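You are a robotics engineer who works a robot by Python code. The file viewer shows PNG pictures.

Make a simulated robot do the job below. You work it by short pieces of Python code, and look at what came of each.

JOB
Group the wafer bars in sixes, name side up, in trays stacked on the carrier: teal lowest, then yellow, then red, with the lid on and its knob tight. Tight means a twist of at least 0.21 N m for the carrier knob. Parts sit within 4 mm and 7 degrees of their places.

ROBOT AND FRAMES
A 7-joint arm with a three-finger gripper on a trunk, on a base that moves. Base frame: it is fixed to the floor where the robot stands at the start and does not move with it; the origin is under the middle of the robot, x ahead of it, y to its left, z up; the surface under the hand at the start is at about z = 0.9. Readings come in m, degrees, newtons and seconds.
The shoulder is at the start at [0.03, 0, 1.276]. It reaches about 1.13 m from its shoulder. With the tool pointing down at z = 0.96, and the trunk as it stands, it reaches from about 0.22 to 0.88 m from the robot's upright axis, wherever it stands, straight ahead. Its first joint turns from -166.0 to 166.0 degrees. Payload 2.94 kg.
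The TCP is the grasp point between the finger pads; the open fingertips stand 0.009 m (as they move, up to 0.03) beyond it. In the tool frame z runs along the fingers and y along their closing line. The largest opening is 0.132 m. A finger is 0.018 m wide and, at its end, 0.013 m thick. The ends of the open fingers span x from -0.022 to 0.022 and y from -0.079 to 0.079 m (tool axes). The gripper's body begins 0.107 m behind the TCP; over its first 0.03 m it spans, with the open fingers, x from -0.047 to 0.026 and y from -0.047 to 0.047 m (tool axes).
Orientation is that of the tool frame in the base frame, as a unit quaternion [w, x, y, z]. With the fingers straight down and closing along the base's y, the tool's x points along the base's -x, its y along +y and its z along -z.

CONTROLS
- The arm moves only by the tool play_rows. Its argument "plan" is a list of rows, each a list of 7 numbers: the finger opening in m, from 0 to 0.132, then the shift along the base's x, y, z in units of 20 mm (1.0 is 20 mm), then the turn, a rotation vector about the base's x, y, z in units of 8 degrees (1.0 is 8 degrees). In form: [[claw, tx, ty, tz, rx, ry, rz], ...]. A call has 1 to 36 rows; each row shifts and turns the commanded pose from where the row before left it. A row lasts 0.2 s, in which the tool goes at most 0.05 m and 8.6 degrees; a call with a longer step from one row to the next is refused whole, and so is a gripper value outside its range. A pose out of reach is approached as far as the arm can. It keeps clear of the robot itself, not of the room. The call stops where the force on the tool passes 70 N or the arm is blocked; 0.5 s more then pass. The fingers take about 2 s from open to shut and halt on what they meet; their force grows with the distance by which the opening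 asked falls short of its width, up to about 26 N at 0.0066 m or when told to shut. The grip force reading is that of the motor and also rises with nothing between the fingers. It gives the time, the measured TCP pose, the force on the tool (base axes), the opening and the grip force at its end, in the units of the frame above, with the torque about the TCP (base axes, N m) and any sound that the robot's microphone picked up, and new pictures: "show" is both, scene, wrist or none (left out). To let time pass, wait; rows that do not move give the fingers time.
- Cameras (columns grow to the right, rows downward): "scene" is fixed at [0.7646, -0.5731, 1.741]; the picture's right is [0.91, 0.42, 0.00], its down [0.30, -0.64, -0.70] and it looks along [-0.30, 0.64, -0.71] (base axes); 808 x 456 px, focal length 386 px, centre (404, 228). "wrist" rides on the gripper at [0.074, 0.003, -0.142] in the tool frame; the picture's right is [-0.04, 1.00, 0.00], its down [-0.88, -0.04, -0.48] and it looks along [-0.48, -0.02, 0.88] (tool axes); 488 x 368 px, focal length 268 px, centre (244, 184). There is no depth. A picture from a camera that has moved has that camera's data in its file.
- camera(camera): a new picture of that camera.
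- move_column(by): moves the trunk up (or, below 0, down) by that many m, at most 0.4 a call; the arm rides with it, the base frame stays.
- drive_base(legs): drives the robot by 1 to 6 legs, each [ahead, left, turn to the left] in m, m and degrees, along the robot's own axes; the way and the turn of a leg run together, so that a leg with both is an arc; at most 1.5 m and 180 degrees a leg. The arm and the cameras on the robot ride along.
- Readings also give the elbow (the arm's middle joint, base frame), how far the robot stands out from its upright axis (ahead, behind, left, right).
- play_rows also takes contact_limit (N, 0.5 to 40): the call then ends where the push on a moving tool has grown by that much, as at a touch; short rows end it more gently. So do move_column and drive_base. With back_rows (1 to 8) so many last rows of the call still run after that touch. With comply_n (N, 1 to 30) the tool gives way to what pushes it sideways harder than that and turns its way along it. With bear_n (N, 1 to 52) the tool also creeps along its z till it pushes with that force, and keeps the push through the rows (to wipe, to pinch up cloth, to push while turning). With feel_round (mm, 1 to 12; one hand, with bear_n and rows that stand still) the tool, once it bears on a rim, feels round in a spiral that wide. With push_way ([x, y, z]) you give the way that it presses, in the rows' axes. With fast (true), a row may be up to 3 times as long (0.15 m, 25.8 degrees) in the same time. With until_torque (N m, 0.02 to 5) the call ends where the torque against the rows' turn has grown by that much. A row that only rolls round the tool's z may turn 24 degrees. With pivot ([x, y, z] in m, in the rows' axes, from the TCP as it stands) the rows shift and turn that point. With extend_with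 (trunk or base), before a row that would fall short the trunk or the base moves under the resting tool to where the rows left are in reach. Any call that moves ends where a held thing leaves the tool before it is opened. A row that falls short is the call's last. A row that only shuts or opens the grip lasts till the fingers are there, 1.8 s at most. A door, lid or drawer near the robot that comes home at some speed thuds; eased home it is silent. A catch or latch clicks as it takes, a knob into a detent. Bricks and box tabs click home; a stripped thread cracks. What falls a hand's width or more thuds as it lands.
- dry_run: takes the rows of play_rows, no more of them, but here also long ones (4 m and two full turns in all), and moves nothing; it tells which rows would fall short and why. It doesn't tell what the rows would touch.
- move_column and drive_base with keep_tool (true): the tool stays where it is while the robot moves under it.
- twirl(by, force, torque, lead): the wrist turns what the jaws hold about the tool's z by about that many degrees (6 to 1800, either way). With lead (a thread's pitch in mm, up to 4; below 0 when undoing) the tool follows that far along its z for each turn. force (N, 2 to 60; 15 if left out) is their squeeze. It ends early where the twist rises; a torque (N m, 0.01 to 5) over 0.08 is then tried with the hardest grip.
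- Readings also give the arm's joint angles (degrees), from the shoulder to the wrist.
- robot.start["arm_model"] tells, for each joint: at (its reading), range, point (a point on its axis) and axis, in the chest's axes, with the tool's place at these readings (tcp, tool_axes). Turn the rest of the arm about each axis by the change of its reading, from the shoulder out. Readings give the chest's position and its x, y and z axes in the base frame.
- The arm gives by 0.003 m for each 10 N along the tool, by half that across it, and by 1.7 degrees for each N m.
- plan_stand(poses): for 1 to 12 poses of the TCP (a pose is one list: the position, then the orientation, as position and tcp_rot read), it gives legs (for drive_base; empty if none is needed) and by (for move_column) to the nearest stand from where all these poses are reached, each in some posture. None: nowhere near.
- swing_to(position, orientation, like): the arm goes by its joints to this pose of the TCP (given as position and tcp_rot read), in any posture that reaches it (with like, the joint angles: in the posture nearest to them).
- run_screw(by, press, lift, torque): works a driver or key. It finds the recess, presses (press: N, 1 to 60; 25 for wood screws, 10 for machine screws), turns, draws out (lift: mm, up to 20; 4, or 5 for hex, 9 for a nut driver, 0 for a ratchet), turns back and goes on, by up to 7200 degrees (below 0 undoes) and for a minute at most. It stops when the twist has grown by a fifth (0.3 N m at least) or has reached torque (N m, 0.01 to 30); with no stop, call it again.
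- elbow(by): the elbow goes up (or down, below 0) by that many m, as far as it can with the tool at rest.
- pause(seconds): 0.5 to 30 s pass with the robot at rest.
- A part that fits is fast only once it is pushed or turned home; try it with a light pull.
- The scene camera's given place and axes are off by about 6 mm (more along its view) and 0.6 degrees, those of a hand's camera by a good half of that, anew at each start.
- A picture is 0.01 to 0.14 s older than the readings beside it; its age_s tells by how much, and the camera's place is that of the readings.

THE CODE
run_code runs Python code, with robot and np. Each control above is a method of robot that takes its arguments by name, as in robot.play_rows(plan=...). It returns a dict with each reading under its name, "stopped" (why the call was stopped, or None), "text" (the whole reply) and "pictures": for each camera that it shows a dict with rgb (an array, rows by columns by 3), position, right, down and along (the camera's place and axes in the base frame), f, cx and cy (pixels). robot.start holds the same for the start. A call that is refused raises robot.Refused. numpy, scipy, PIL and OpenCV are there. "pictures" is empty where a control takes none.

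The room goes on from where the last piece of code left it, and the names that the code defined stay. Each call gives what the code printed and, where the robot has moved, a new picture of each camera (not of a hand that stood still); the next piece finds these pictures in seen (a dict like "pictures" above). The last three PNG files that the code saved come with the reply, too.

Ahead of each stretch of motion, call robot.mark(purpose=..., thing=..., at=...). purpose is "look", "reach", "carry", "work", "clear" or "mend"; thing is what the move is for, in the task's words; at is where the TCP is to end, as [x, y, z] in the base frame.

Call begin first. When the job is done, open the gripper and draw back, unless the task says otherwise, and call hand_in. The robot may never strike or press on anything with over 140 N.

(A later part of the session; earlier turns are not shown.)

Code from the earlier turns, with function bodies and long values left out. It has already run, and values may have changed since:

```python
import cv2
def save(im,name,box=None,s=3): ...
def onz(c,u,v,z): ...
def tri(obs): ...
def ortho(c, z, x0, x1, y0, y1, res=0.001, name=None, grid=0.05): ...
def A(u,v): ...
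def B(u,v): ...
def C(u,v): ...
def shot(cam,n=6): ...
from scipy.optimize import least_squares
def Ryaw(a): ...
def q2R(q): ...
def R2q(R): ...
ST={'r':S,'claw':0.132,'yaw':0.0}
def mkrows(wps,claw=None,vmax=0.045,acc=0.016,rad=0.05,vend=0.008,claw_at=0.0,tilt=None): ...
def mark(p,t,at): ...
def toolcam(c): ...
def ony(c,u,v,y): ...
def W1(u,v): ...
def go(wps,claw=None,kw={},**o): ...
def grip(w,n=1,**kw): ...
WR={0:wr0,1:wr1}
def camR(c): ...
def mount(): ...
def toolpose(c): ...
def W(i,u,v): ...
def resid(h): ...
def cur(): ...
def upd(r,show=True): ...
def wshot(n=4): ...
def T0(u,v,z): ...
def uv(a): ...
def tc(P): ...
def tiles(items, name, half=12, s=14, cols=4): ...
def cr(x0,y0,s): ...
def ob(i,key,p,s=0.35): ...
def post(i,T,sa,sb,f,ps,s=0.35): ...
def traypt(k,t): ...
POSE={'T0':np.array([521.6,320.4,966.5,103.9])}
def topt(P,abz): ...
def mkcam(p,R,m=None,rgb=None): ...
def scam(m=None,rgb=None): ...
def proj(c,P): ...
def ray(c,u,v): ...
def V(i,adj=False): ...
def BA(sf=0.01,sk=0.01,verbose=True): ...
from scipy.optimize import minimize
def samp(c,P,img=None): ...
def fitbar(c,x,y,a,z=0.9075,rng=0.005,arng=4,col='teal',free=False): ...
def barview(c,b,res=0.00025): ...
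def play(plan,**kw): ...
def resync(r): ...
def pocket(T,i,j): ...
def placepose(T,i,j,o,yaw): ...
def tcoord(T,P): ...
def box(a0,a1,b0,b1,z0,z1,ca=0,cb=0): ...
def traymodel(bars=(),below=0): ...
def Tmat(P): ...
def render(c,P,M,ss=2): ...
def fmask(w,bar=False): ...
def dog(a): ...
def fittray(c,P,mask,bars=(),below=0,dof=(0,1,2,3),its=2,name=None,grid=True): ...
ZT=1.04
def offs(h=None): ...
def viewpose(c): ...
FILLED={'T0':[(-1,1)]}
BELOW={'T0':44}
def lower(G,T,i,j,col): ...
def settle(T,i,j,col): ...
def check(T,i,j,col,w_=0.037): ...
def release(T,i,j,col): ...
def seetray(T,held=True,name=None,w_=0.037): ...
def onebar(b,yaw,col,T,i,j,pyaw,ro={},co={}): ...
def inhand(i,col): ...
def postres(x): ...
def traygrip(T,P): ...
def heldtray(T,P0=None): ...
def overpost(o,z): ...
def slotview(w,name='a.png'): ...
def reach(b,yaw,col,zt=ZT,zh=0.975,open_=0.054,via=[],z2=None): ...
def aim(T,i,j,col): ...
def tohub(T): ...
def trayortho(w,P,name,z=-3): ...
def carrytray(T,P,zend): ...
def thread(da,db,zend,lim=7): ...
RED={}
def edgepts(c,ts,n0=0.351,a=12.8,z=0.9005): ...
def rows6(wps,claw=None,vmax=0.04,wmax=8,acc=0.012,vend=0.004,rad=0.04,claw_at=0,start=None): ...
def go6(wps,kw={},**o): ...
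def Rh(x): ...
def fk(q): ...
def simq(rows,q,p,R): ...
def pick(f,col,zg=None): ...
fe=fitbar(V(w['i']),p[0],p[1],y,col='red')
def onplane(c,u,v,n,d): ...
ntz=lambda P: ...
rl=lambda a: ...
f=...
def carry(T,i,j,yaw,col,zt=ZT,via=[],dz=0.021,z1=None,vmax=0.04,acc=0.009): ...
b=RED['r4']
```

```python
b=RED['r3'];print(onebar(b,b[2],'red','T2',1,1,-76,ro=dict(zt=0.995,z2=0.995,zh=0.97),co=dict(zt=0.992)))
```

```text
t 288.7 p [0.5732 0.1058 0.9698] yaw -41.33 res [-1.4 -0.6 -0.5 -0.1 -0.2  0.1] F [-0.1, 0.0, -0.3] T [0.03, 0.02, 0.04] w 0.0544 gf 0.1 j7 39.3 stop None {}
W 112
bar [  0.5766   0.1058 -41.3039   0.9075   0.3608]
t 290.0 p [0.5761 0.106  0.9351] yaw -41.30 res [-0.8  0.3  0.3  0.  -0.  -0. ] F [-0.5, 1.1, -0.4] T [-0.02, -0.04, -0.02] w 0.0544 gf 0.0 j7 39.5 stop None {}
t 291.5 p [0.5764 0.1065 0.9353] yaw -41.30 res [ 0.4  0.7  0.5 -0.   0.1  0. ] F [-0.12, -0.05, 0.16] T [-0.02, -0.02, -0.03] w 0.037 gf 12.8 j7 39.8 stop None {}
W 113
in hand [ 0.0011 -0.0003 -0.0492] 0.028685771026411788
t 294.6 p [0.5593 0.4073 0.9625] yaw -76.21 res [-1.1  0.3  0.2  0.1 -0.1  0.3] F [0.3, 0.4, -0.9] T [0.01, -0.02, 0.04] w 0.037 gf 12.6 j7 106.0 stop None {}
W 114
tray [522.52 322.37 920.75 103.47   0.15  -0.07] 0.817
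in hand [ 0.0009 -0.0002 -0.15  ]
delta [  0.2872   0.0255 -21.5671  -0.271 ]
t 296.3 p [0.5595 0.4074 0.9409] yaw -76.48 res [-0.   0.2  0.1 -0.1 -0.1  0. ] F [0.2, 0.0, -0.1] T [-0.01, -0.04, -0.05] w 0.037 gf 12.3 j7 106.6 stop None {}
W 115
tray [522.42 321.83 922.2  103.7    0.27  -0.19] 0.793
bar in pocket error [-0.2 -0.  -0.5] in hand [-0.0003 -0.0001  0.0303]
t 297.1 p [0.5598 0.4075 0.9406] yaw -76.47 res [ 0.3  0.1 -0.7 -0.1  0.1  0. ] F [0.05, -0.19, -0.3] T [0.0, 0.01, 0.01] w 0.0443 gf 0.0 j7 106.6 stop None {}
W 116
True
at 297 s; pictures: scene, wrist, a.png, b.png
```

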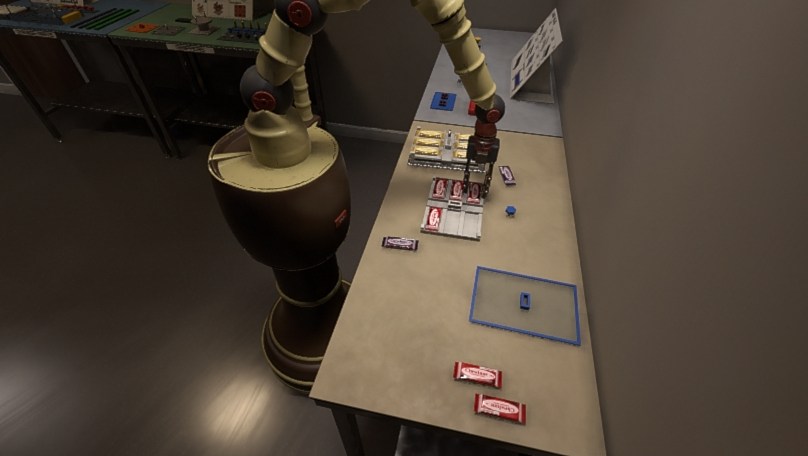

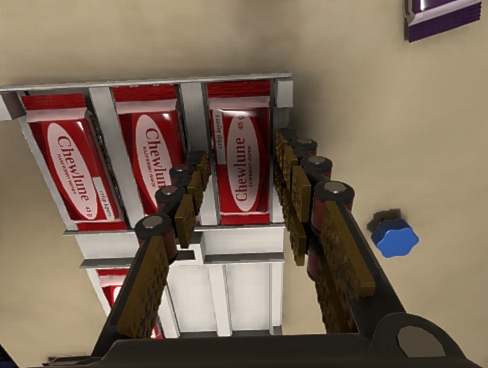

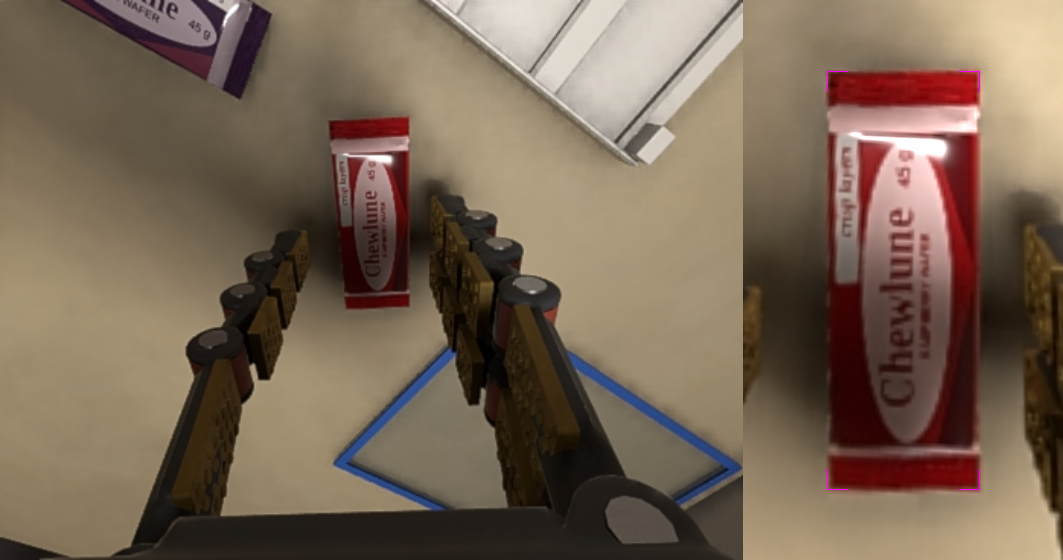

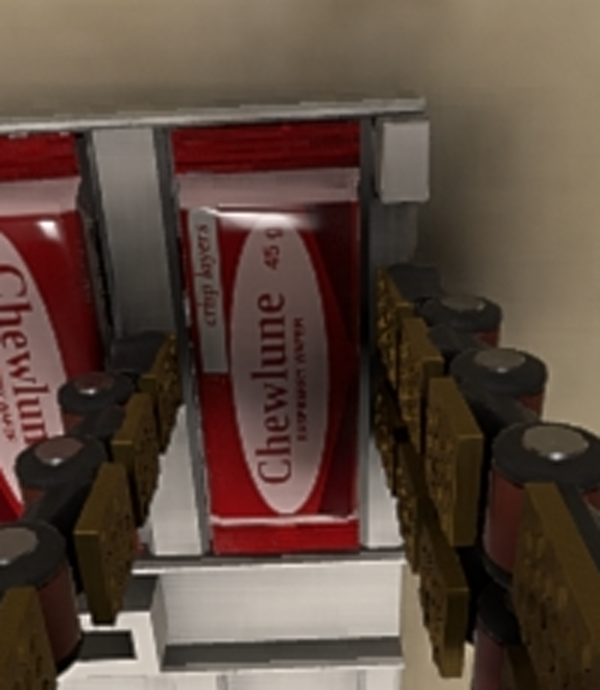

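```python
b=RED['r5'];print(onebar(b,b[2],'red','T2',-1,0,-76,ro=dict(zt=0.998,z2=0.998,zh=0.965,open_=0.048),co=dict(zt=0.995)))
```

```text
t 301.2 p [ 0.7555 -0.1702  0.9649] yaw 13.15 res [ 1.2 -1.  -0.2 -0.1 -0.4  0. ] F [0.5, -0.3, 0.4] T [0.0, 0.01, 0.01] w 0.0484 gf 0.0 j7 -35.9 stop None {}
W 117
bar [ 0.753  -0.1684 12.7535  0.9075  0.3469]
t 302.9 p [ 0.7534 -0.168   0.9349] yaw 12.73 res [ 0.7  0.6 -0.2 -0.3 -0.1 -0.1] F [-0.1, 1.3, 0.1] T [0.01, 0.03, -0.03] w 0.0484 gf 0.0 j7 -34.8 stop None {}
t 304.5 p [ 0.7536 -0.1681  0.9349] yaw 12.71 res [ 0.3 -0.1  0.  -0.2  0.  -0.1] F [0.21, -0.02, 0.16] T [0.01, -0.04, -0.01] w 0.0368 gf 12.3 j7 -34.9 stop None {}
W 118
in hand [ 0.0008 -0.0003 -0.1197] 0.027683110119253063
t 309.3 p [0.5404 0.252  0.9629] yaw -76.19 res [0.3 1.  1.1 0.1 0.2 0.1] F [-0.2, -0.1, -0.6] T [-0.02, -0.01, 0.02] w 0.0368 gf 12.2 j7 91.7 stop None {}
W 119
tray [523.88 321.18 922.64 103.46   0.7    0.04] 0.76
in hand [ 0.0009 -0.0002 -0.3278]
delta [  0.0531  -0.3331 -21.8111  -0.2236]
t 310.9 p [0.5402 0.2511 0.9411] yaw -76.44 res [-0.3 -0.8  0.1  0.3 -0.1 -0.1] F [0.7, -0.1, -0.6] T [0.0, 0.0, 0.0] w 0.0368 gf 12.5 j7 92.1 stop None {}
W 120
tray [523.15 322.18 923.32 103.5    0.55   0.2 ] 0.766
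bar in pocket error [-0.7 -0.3 -0.2] in hand [ 0.0009 -0.0002  0.0729]
t 311.7 p [0.54   0.2506 0.9413] yaw -76.46 res [-0.3 -0.7  0.5  0.2 -0.1 -0.1] F [0.05, -0.01, -0.34] T [0.0, -0.03, 0.02] w 0.0445 gf 0.1 j7 92.3 stop None {}
W 121
True
at 312 s; pictures: scene, wrist, a.png, b.png
```

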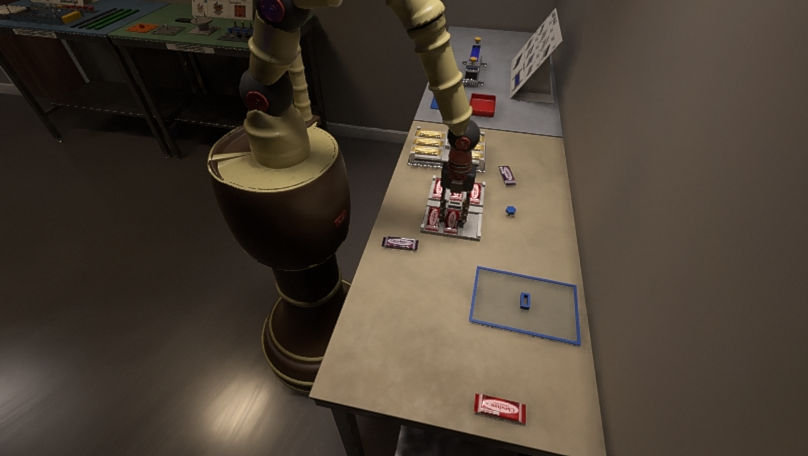

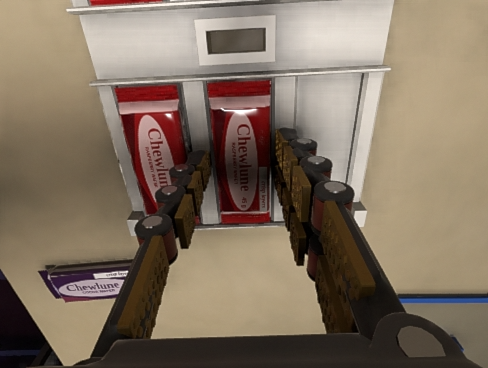

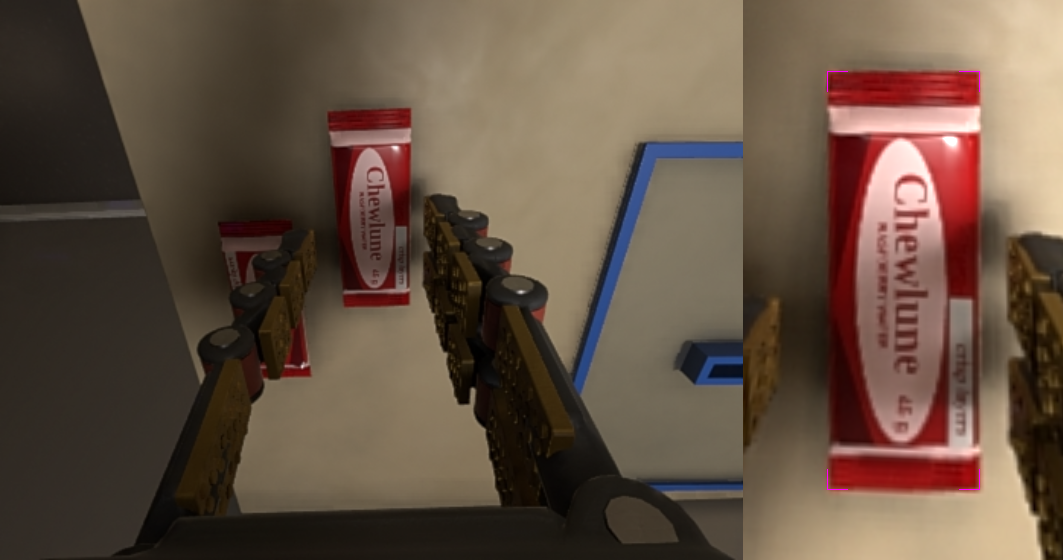

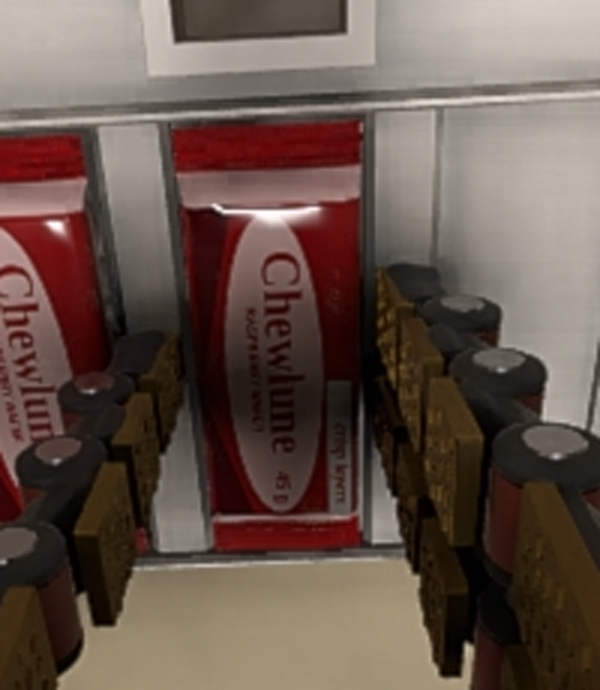

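```python
b=RED['r6']
if onebar(b,b[2],'red','T2',-1,1,-76,ro=dict(zt=0.998,z2=0.998,zh=0.968),co=dict(zt=0.995)):
    w,P,s=tohub('T2');trayortho(w,P,'c.png')
```

```text
t 316.3 p [ 0.8173 -0.2174  0.9679] yaw 12.35 res [ 0.6  0.1 -0.2 -0.3 -0.   0.2] F [-0.5, -0.2, 0.6] T [-0.02, 0.03, -0.02] w 0.0544 gf 0.0 j7 -36.2 stop None {}
W 122
bar [ 0.8183 -0.2164 11.9418  0.9075  0.3132]
t 317.3 p [ 0.8179 -0.2158  0.935 ] yaw 11.95 res [-0.6  0.9 -0.   0.1 -0.   0.1] F [-0.7, -0.9, -0.5] T [0.03, 0.0, 0.01] w 0.0544 gf 0.1 j7 -35.9 stop None {}
t 318.8 p [ 0.8182 -0.2159  0.9352] yaw 11.96 res [ 0.5 -0.   0.6 -0.1  0.   0.1] F [0.07, 0.08, 0.09] T [-0.02, -0.01, 0.0] w 0.0372 gf 12.8 j7 -35.7 stop None {}
W 123
in hand [-0.0012 -0.     -0.3514] 0.027600790527217978
t 323.9 p [0.5955 0.2615 0.9623] yaw -76.04 res [ 0.8 -1.4 -0.2  0.1  0.2  0.1] F [-0.8, 0.8, -1.7] T [-0.01, 0.01, 0.01] w 0.0372 gf 12.8 j7 90.7 stop None {}
W 124
tray [523.62 322.04 923.81 103.48   0.34  -0.68] 0.778
in hand [-0.0008 -0.0001 -0.3595]
delta [ -0.119    0.4095 -20.7412  -0.1296]
t 325.6 p [0.595  0.2617 0.9413] yaw -76.12 res [-0.5 -0.4 -0.7  0.1  0.2  0.3] F [0.2, 0.5, -0.5] T [-0.04, -0.01, 0.0] w 0.0372 gf 12.4 j7 90.9 stop None {}
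W 125
tray [523.55 322.44 922.68 103.39   0.32  -0.64] 0.733
bar in pocket error [-1.1 -0.8 -0.6] in hand [-0.0008 -0.0003  0.029 ]
t 326.4 p [0.5948 0.2613 0.9412] yaw -76.16 res [-0.3 -0.6 -0.   0.1  0.2 -0.2] F [0.28, -0.11, -0.15] T [-0.01, -0.02, 0.04] w 0.0442 gf 0.1 j7 91.4 stop None {}
W 126
t 330.1 p [0.5231 0.3219 0.9677] yaw 13.48 res [-0.3 -0.3  0.5 -0.1 -0.2 -0.1] F [0.3, 0.1, -0.4] T [0.01, -0.02, -0.02] w 0.0334 gf 0.0 j7 9.1 stop None {}
W 127
tray [521.91 322.1  922.72 103.73   0.39   0.3 ] 0.801
at 330 s; pictures: scene, wrist, a.png, b.png, c.png
```

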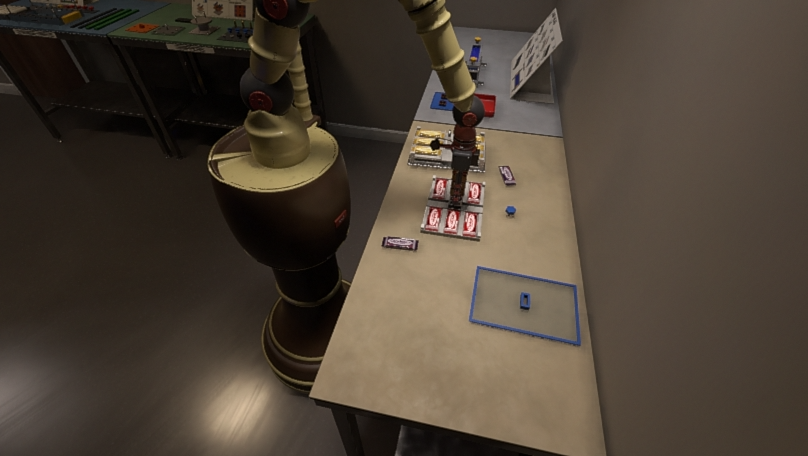

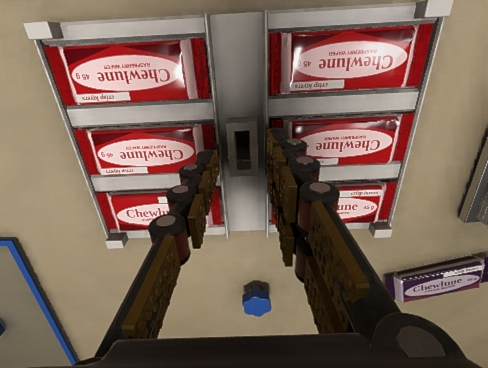

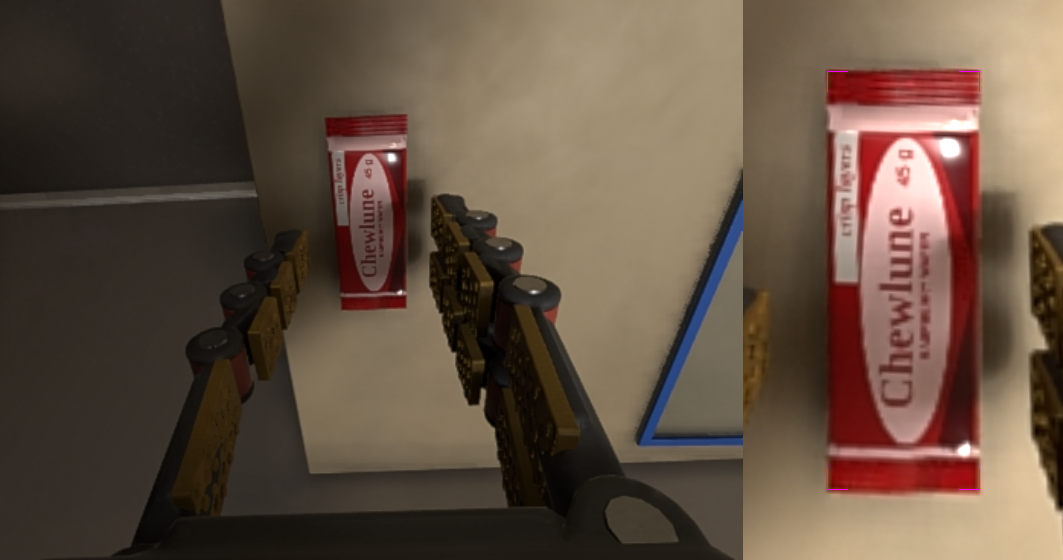

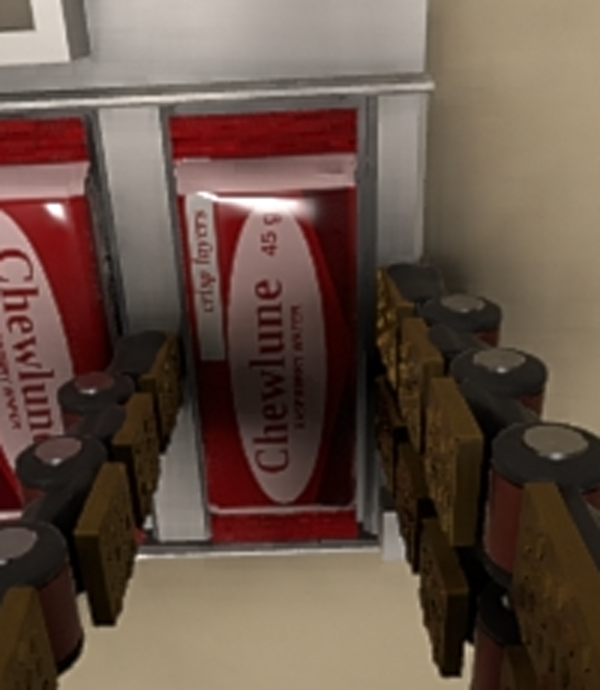

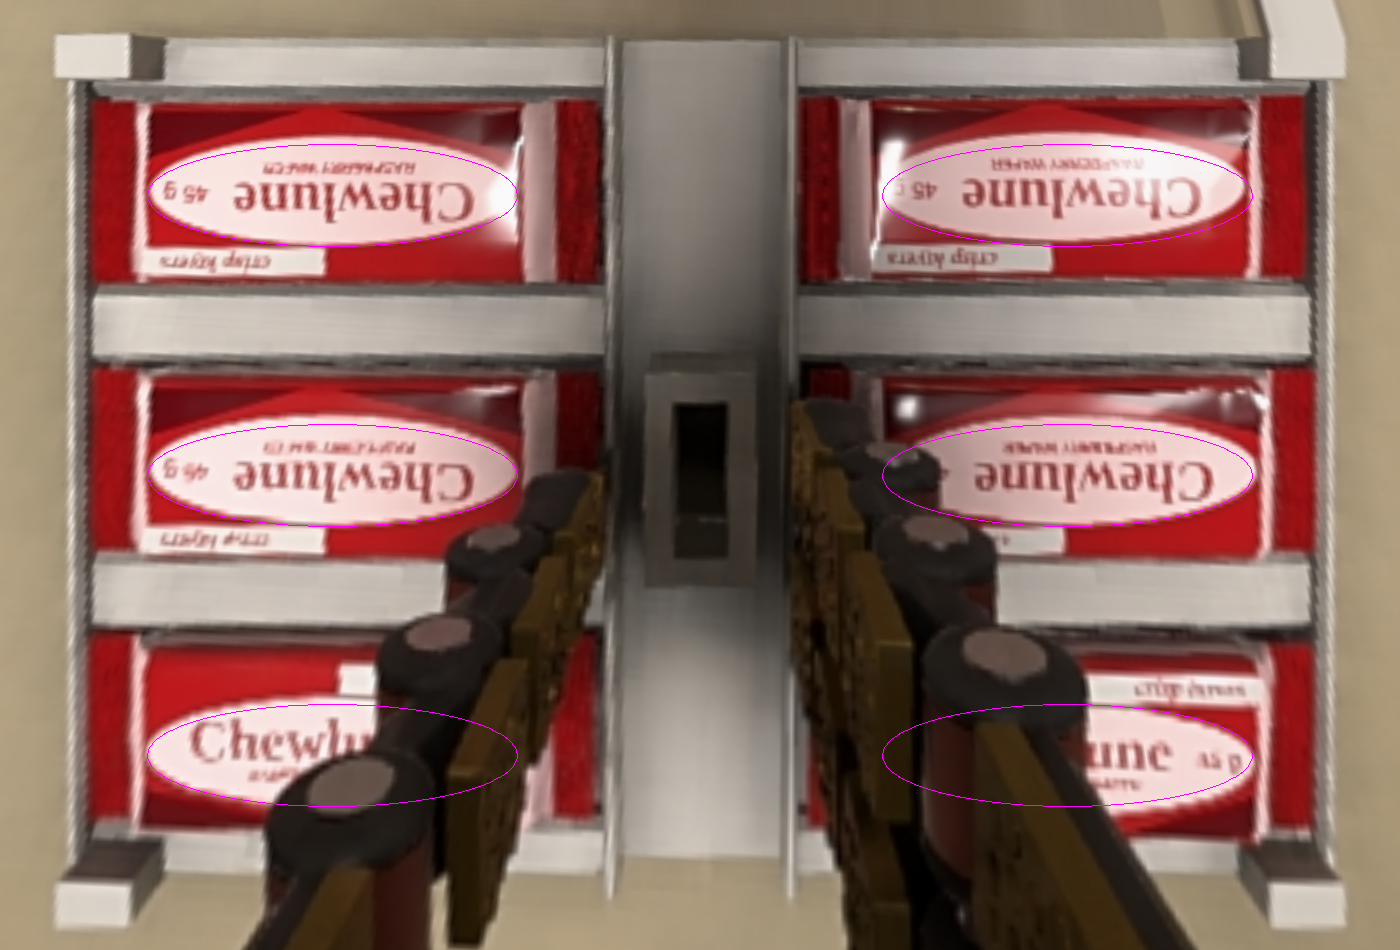

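```python
POSE['T2'][2]=922.0
w,P,o=carrytray('T2',P,1.001)
```

```text
t 332.2 p [0.523  0.3226 0.9451] yaw 13.57 res [ 0.6  0.8  0.  -0.1 -0.2 -0.2] F [0.2, -0.2, 1.6] T [-0.01, -0.02, 0.01] w 0.0334 gf 0.0 j7 9.2 stop stopped in row 8: the force on the tool changed by as much as was asked; the commanded pose now lies on the row's line, as far along as the tool got {}
t 333.8 p [0.5232 0.3225 0.9457] yaw 13.62 res [ 0.3 -0.1 -0.  -0.2 -0.   0.2] F [1.0, 0.7, 0.4] T [-0.05, -0.14, 0.0] w 0.0219 gf 25.8 j7 8.8 stop None {}
W 128
tray in hand [ -0.63   0.1  -22.47  -0.24   0.28   0.18] 0.821
t 338.5 p [0.3979 0.5857 1.0563] yaw 106.33 res [-1.8 -0.2  0.4  0.2 -0.4 -0.1] F [0.2, 0.3, -4.5] T [-0.04, 0.0, -0.01] w 0.0219 gf 26.1 j7 -53.1 stop None {}
W 129
tray in hand [ -0.27  -0.01 -22.37  -0.18   0.53  -0.63] 0.694
at 338 s; pictures: scene, wrist, a.png
```

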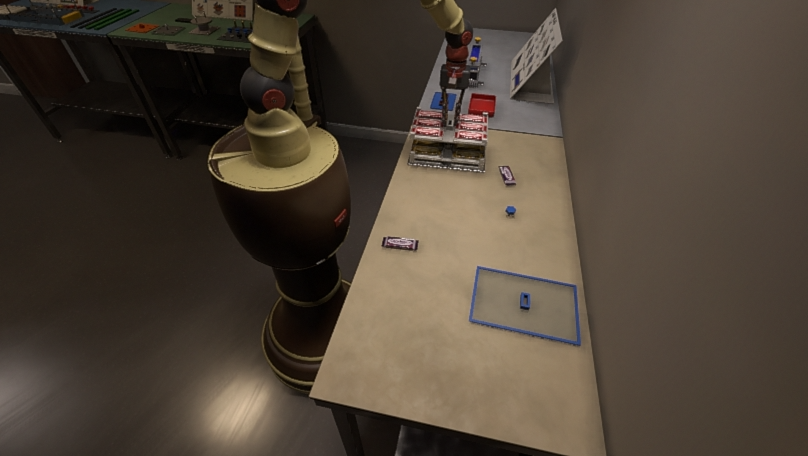

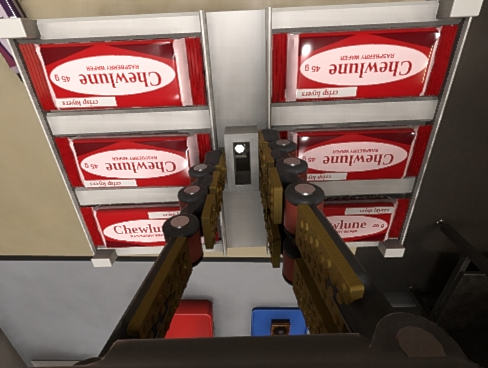

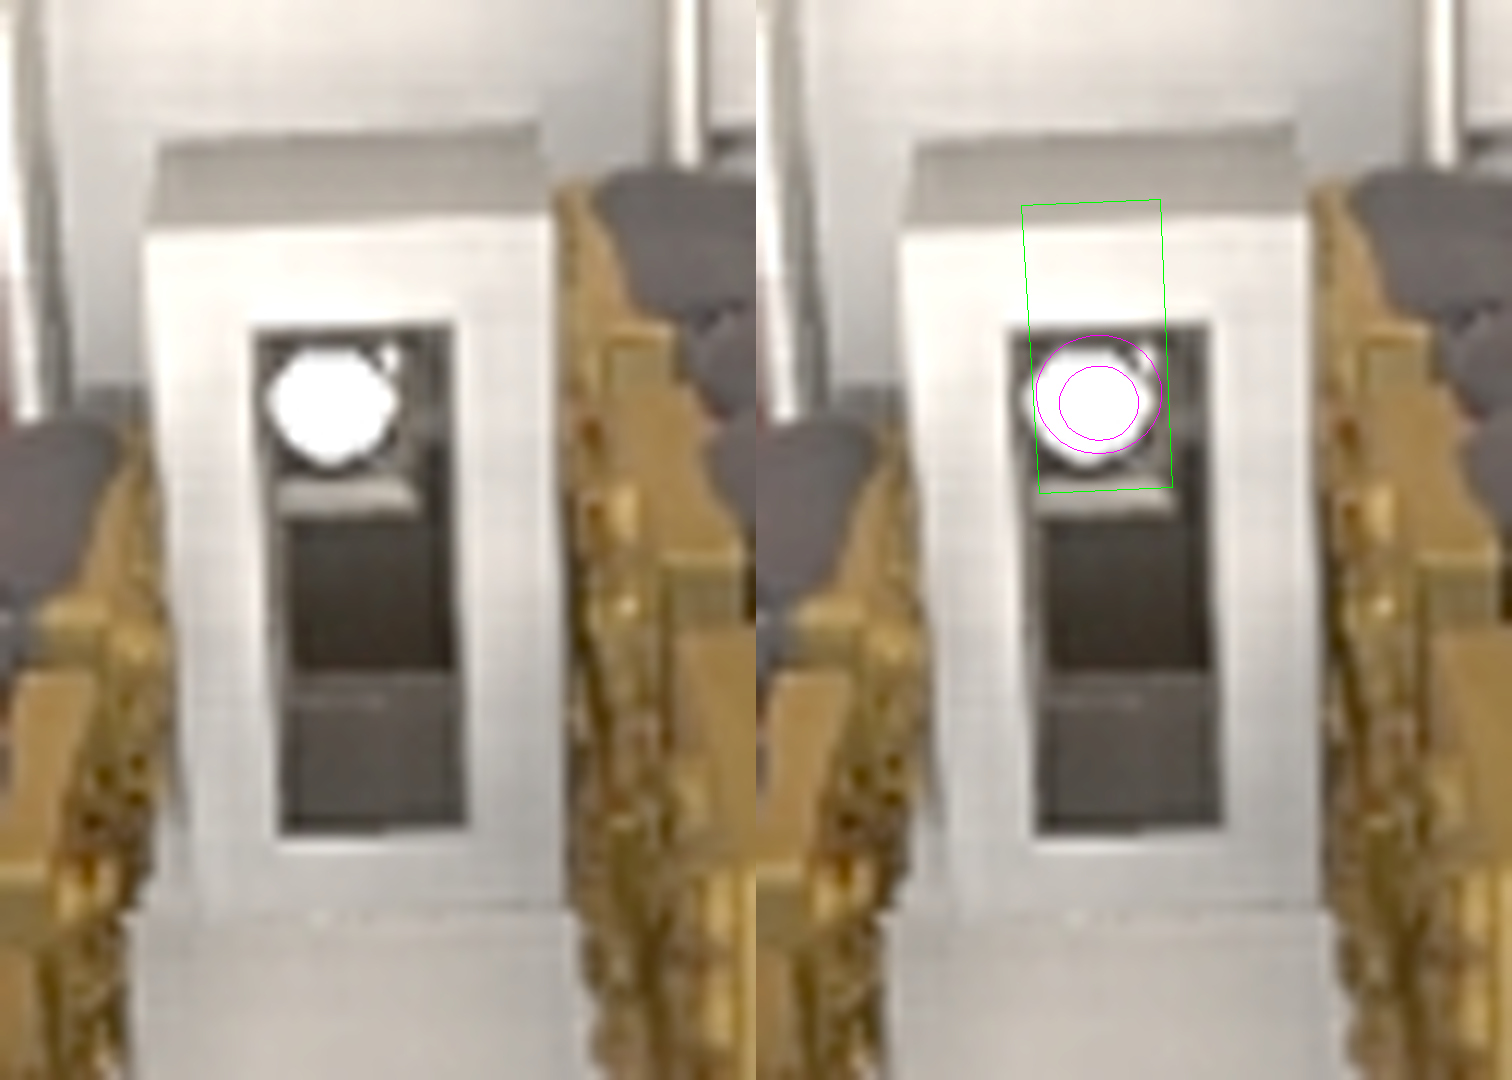

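```python
thread(0.6,-0.5,0.9992)
w,P,o=heldtray('T2');print(P)
save(WR[24],'a.png',(365,160,455,225),12);save(WR[9],'b.png',(205,285,290,340),12)
```

```text
t 342.2 p [0.3987 0.5856 1.0026] yaw 106.31 res [ 0.2  0.3  0.   0.2 -0.2 -0.1] F [-2.2, 1.6, -7.4] T [0.0, 0.03, 0.03] w 0.0219 gf 25.5 j7 -53.7 stop stopped in row 16: the force on the tool changed by as much as was asked; the commanded pose now lies on the row's line, as far along as the tool got {}
W 130
tray in hand [ -0.11  -0.   -22.49  -0.16   0.58  -0.46] 0.633
[398.7636 585.4868 980.0664 196.1418   0.2837   0.6857]
at 342 s; pictures: scene, wrist, a.png, b.png
```

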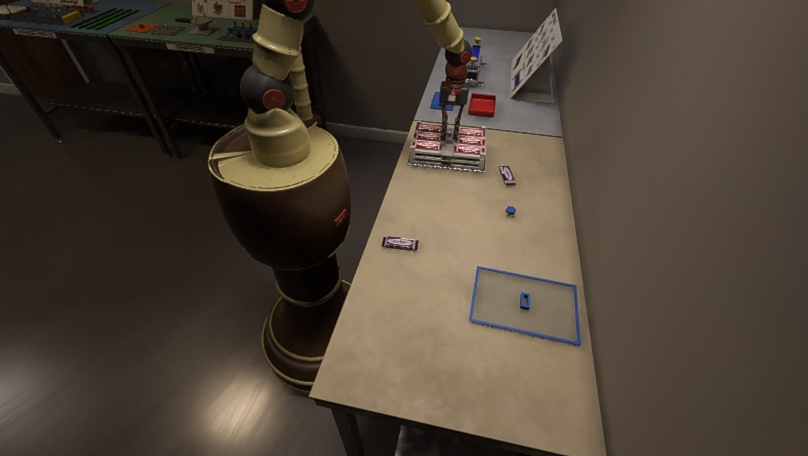

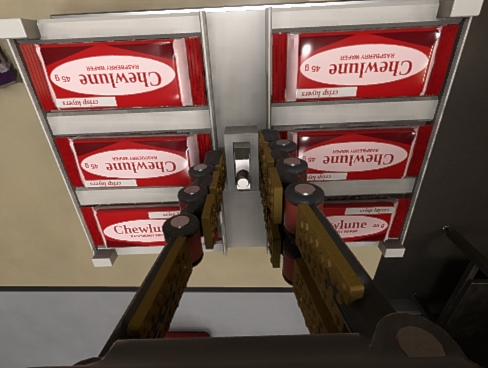

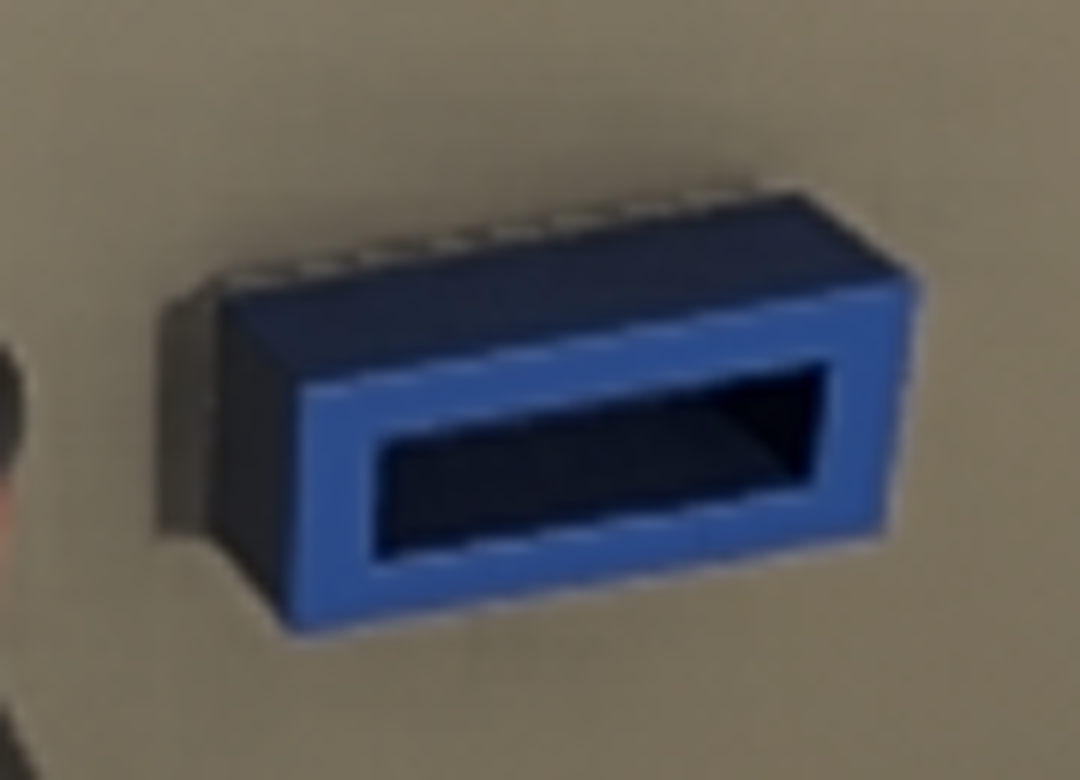

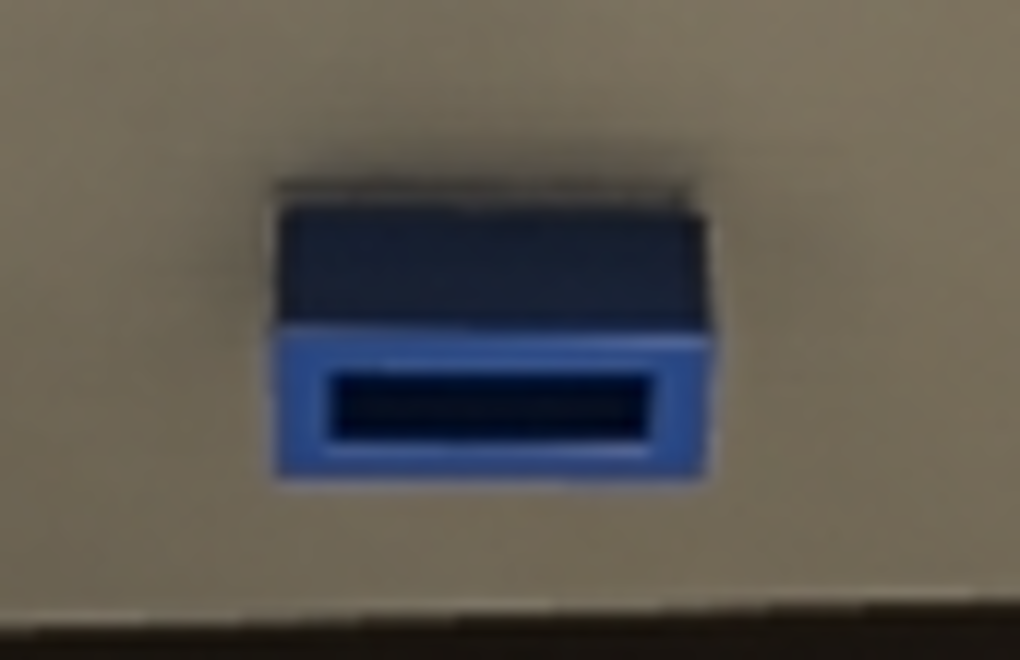

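```python
p,y,_=cur();mark('clear','tray',[p[0],p[1],1.07]);ST['claw']=0.034
upd(play([[0,0,0,-0.075,0,0,0],[0.034,0,0,0,0,0,0]]))
POSE['C2']=np.array([399.,585.4,978.3,196.]);FILLED['C2']=list(FILLED['T0']);BELOW['C2']=44
w,P,s=seetray('C2',held=False,w_=0.034);trayortho(w,P,'b.png');save(w,'c.png',(205,110,285,205),10)
l24,l9=cr(365,160,12),cr(205,285,12)
LO=[(24,l24(298,381),(-1,1,0)),(24,l24(920,275),(-1,-1,0)),(24,l24(888,540),(1,-1,0)),(24,l24(290,640),(1,1,0)),(24,l24(218,297),(-1,1,1)),(24,l24(800,192),(-1,-1,1)),(24,l24(213,535),(1,1,1)),
    (9,l9(270,326),(-1,1,0)),(9,l9(716,333),(-1,-1,0)),(9,l9(708,485),(1,-1,0)),(9,l9(274,482),(1,1,0)),(9,l9(280,205),(-1,1,1)),(9,l9(706,213),(-1,-1,1))]
cs={i:V(i) for i in(9,24)}
so=least_squares(lambda x:np.ravel([proj(cs[i],topt(x[:4],(q[0]*x[4],q[1]*x[5],-q[2]*x[6])))-u for i,u,q in LO]),[804,61,922,11,10.7,21,18]);print(so.x,so.fun.round(1));LID=so.x.copy()
def lidedges(c,L,z=0.904):
    f=(c['rgb'][...,2].astype(np.float32)-c['rgb'][...,0])[...,None];out=[]
    for ax,half,oth in((0,127,np.arange(-75,76,15)),(1,85,np.arange(-115,116,23))):
        for sg in(-1,1):
            for t in oth:
                s=np.arange(-14,14,.25);Q=np.array([topt([L[0],L[1],z*1e3,L[3]],((sg*half+u,t,0) if ax==0 else (t,sg*half+u,0))) for u in s]);q=proj(c,Q)
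                if q.min()<1 or q[:,0].max()>487 or q[:,1].max()>330:continue
                v=np.clip(samp(c,Q,f)[:,0]-10,0,None)
                if v.max()>30:out.append((ax,sg,t,(v*s).sum()/v.sum()))
    return np.array(out)
for i in(9,19,24,112,117):
    e=lidedges(V(i),LID);print(i,[(int(ax),int(sg),round(np.degrees(np.polyfit(e[m,2],e[m,3],1)[0])*(1 if ax==0 else -1)+LID[3],2),e[m,3].mean().round(1)) for ax in(0,1) for sg in(-1,1) for m in[(e[:,0]==ax)&(e[:,1]==sg)] if m.sum()>4])
```

```text
t 343.3 p [0.3998 0.5856 1.0019] yaw 106.30 res [ 1.6 -0.   0.6 -0.2 -0.3 -0.1] F [-0.7, -0.4, -0.4] T [-0.05, -0.02, 0.02] w 0.0335 gf 0.0 j7 -53.0 stop None {}
W 131
tray [398.23 586.11 978.24 196.15   0.02   0.55] 0.593
[803.5002  60.6311 920.2238  10.9427  11.0432  20.7987  13.3168] [ 0.5  0.4  0.3  0.1 -0.4 -0.1  0.1 -0.1 -0.  -0.1  0.4 -0.2 -0.3  0.5
  0.1  0.2  0.  -0.1 -0.4 -0.3 -0.1 -0.3 -0.2  0.   0.  -0.3]
9 [(0, -1, np.float64(11.12), np.float64(5.2)), (1, 1, np.float64(10.99), np.float64(0.5))]
19 [(0, -1, np.float64(11.04), np.float64(3.8)), (1, -1, np.float64(10.99), np.float64(-2.1)), (1, 1, np.float64(11.03), np.float64(-1.6))]
24 [(0, -1, np.float64(11.11), np.float64(1.8)), (0, 1, np.float64(10.98), np.float64(4.2)), (1, 1, np.float64(10.65), np.float64(-1.3))]
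112 [(0, -1, np.float64(10.78), np.float64(4.1)), (1, -1, np.float64(11.06), np.float64(0.3))]
117 [(1, 1, np.float64(10.6), np.float64(-4.9))]
at 343 s; pictures: scene, wrist, b.png, c.png
```

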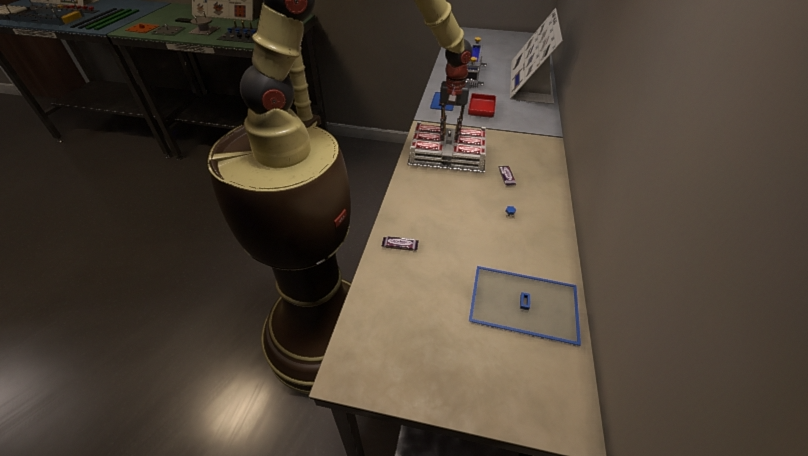

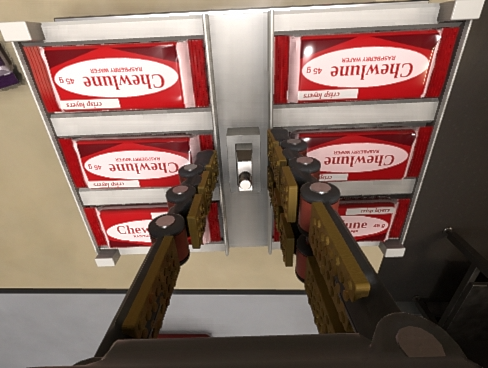

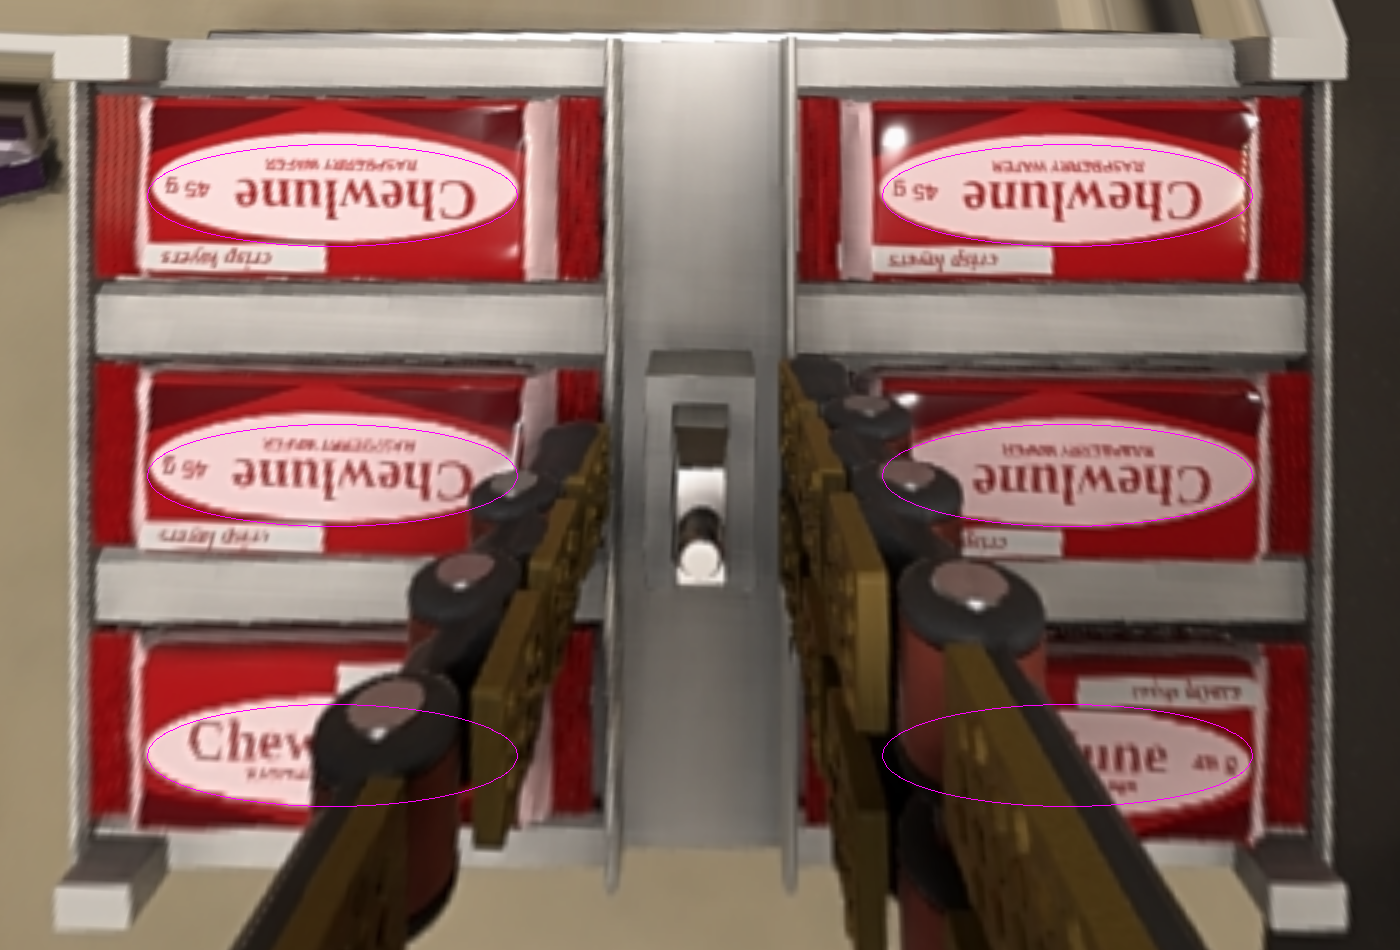

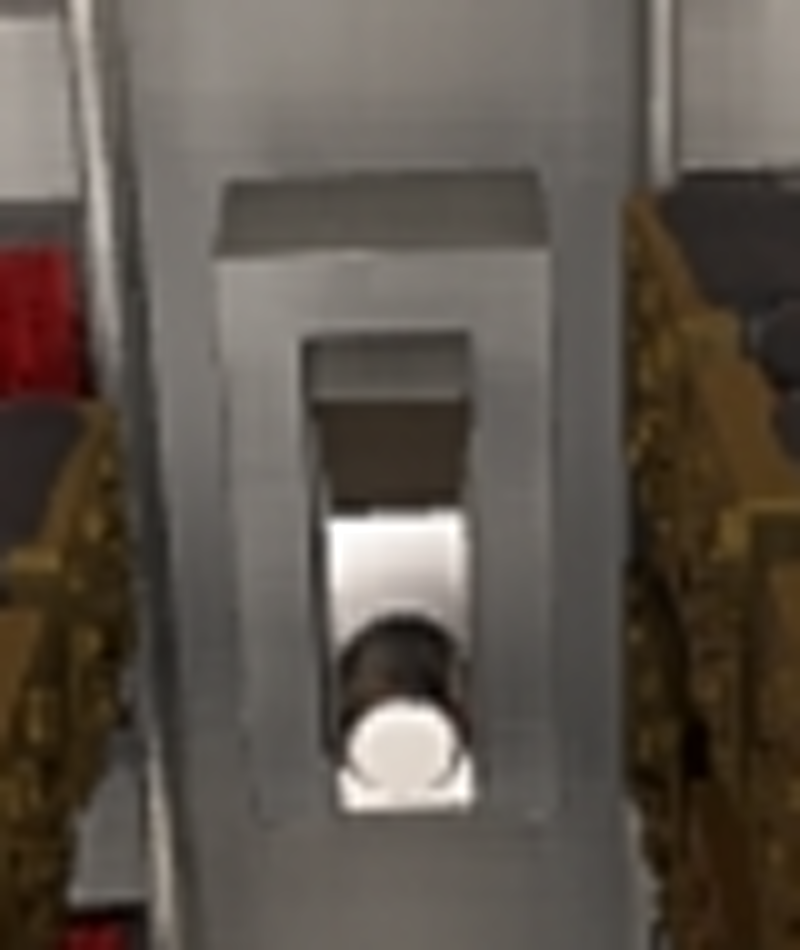

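```python
p,y,_=cur();L_=np.array([0.8045,0.061]);mark('reach','lid',[L_[0],L_[1],0.94])
go([np.r_[p[:2],1.07,y],np.r_[0.55,0.39,1.05,104],np.r_[L_,1.0,101],np.r_[L_,0.966,101]],claw=0.038,claw_at=0.2,rad=[0.025,0.1,0.04],vend=0.003)
w=wshot();save(w,'a.png',None,2)
def fithub(c,P,ha=11.,hb=20.8):
    im=cv2.GaussianBlur(c['rgb'].astype(np.float32),(0,0),0.5);f=((im[...,2]-im[...,0])/(im[...,2]+im[...,0]+10))[...,None];g=np.log(im[...,2:3]+10)
    def ring(a,b,d):return np.array([(s*(a+d),t,0) for s in(-1,1) for t in np.linspace(-b+2,b-2,10)]+[(t,s*(b+d),0) for s in(-1,1) for t in np.linspace(-a+2,a-2,10)])
    def sc(x):
        R,t=Tmat([x[0],x[1],P[2],P[3]]);S_=lambda Q,i:samp(c,(Q@R.T+t)/1e3,i).mean()
        return -(S_(ring(ha,hb,-.8),f)-S_(ring(ha,hb,.8),f)+0.3*(S_(ring(5.2,15.3,.7),g)-S_(ring(5.2,15.3,-.7),g)))
    G=[P[:2]+np.array([x,y]) for x in range(-6,7) for y in range(-6,7)];x=G[np.argmin([sc(x) for x in G])]
    so=minimize(sc,x,method='Nelder-Mead',options=dict(initial_simplex=np.vstack([x,x+np.eye(2)*.5]),xatol=.02));return so.x,so.fun
h_,s=fithub(V(w['i']),np.array([804.5,61,920.2,11]));print(h_,s);save(w,'b.png',(205,100,285,205),9)
```

```text
t 348.4 p [0.8038 0.0604 0.9661] yaw 101.00 res [-1.1 -0.9  0.1  0.  -0.4  0. ] F [0.8, 0.7, -0.3] T [-0.03, -0.02, 0.01] w 0.0377 gf 0.0 j7 -105.8 stop None {}
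W 132
[804.2414  61.4117] -0.2807457447052002
at 348 s; pictures: scene, wrist, a.png, b.png
```

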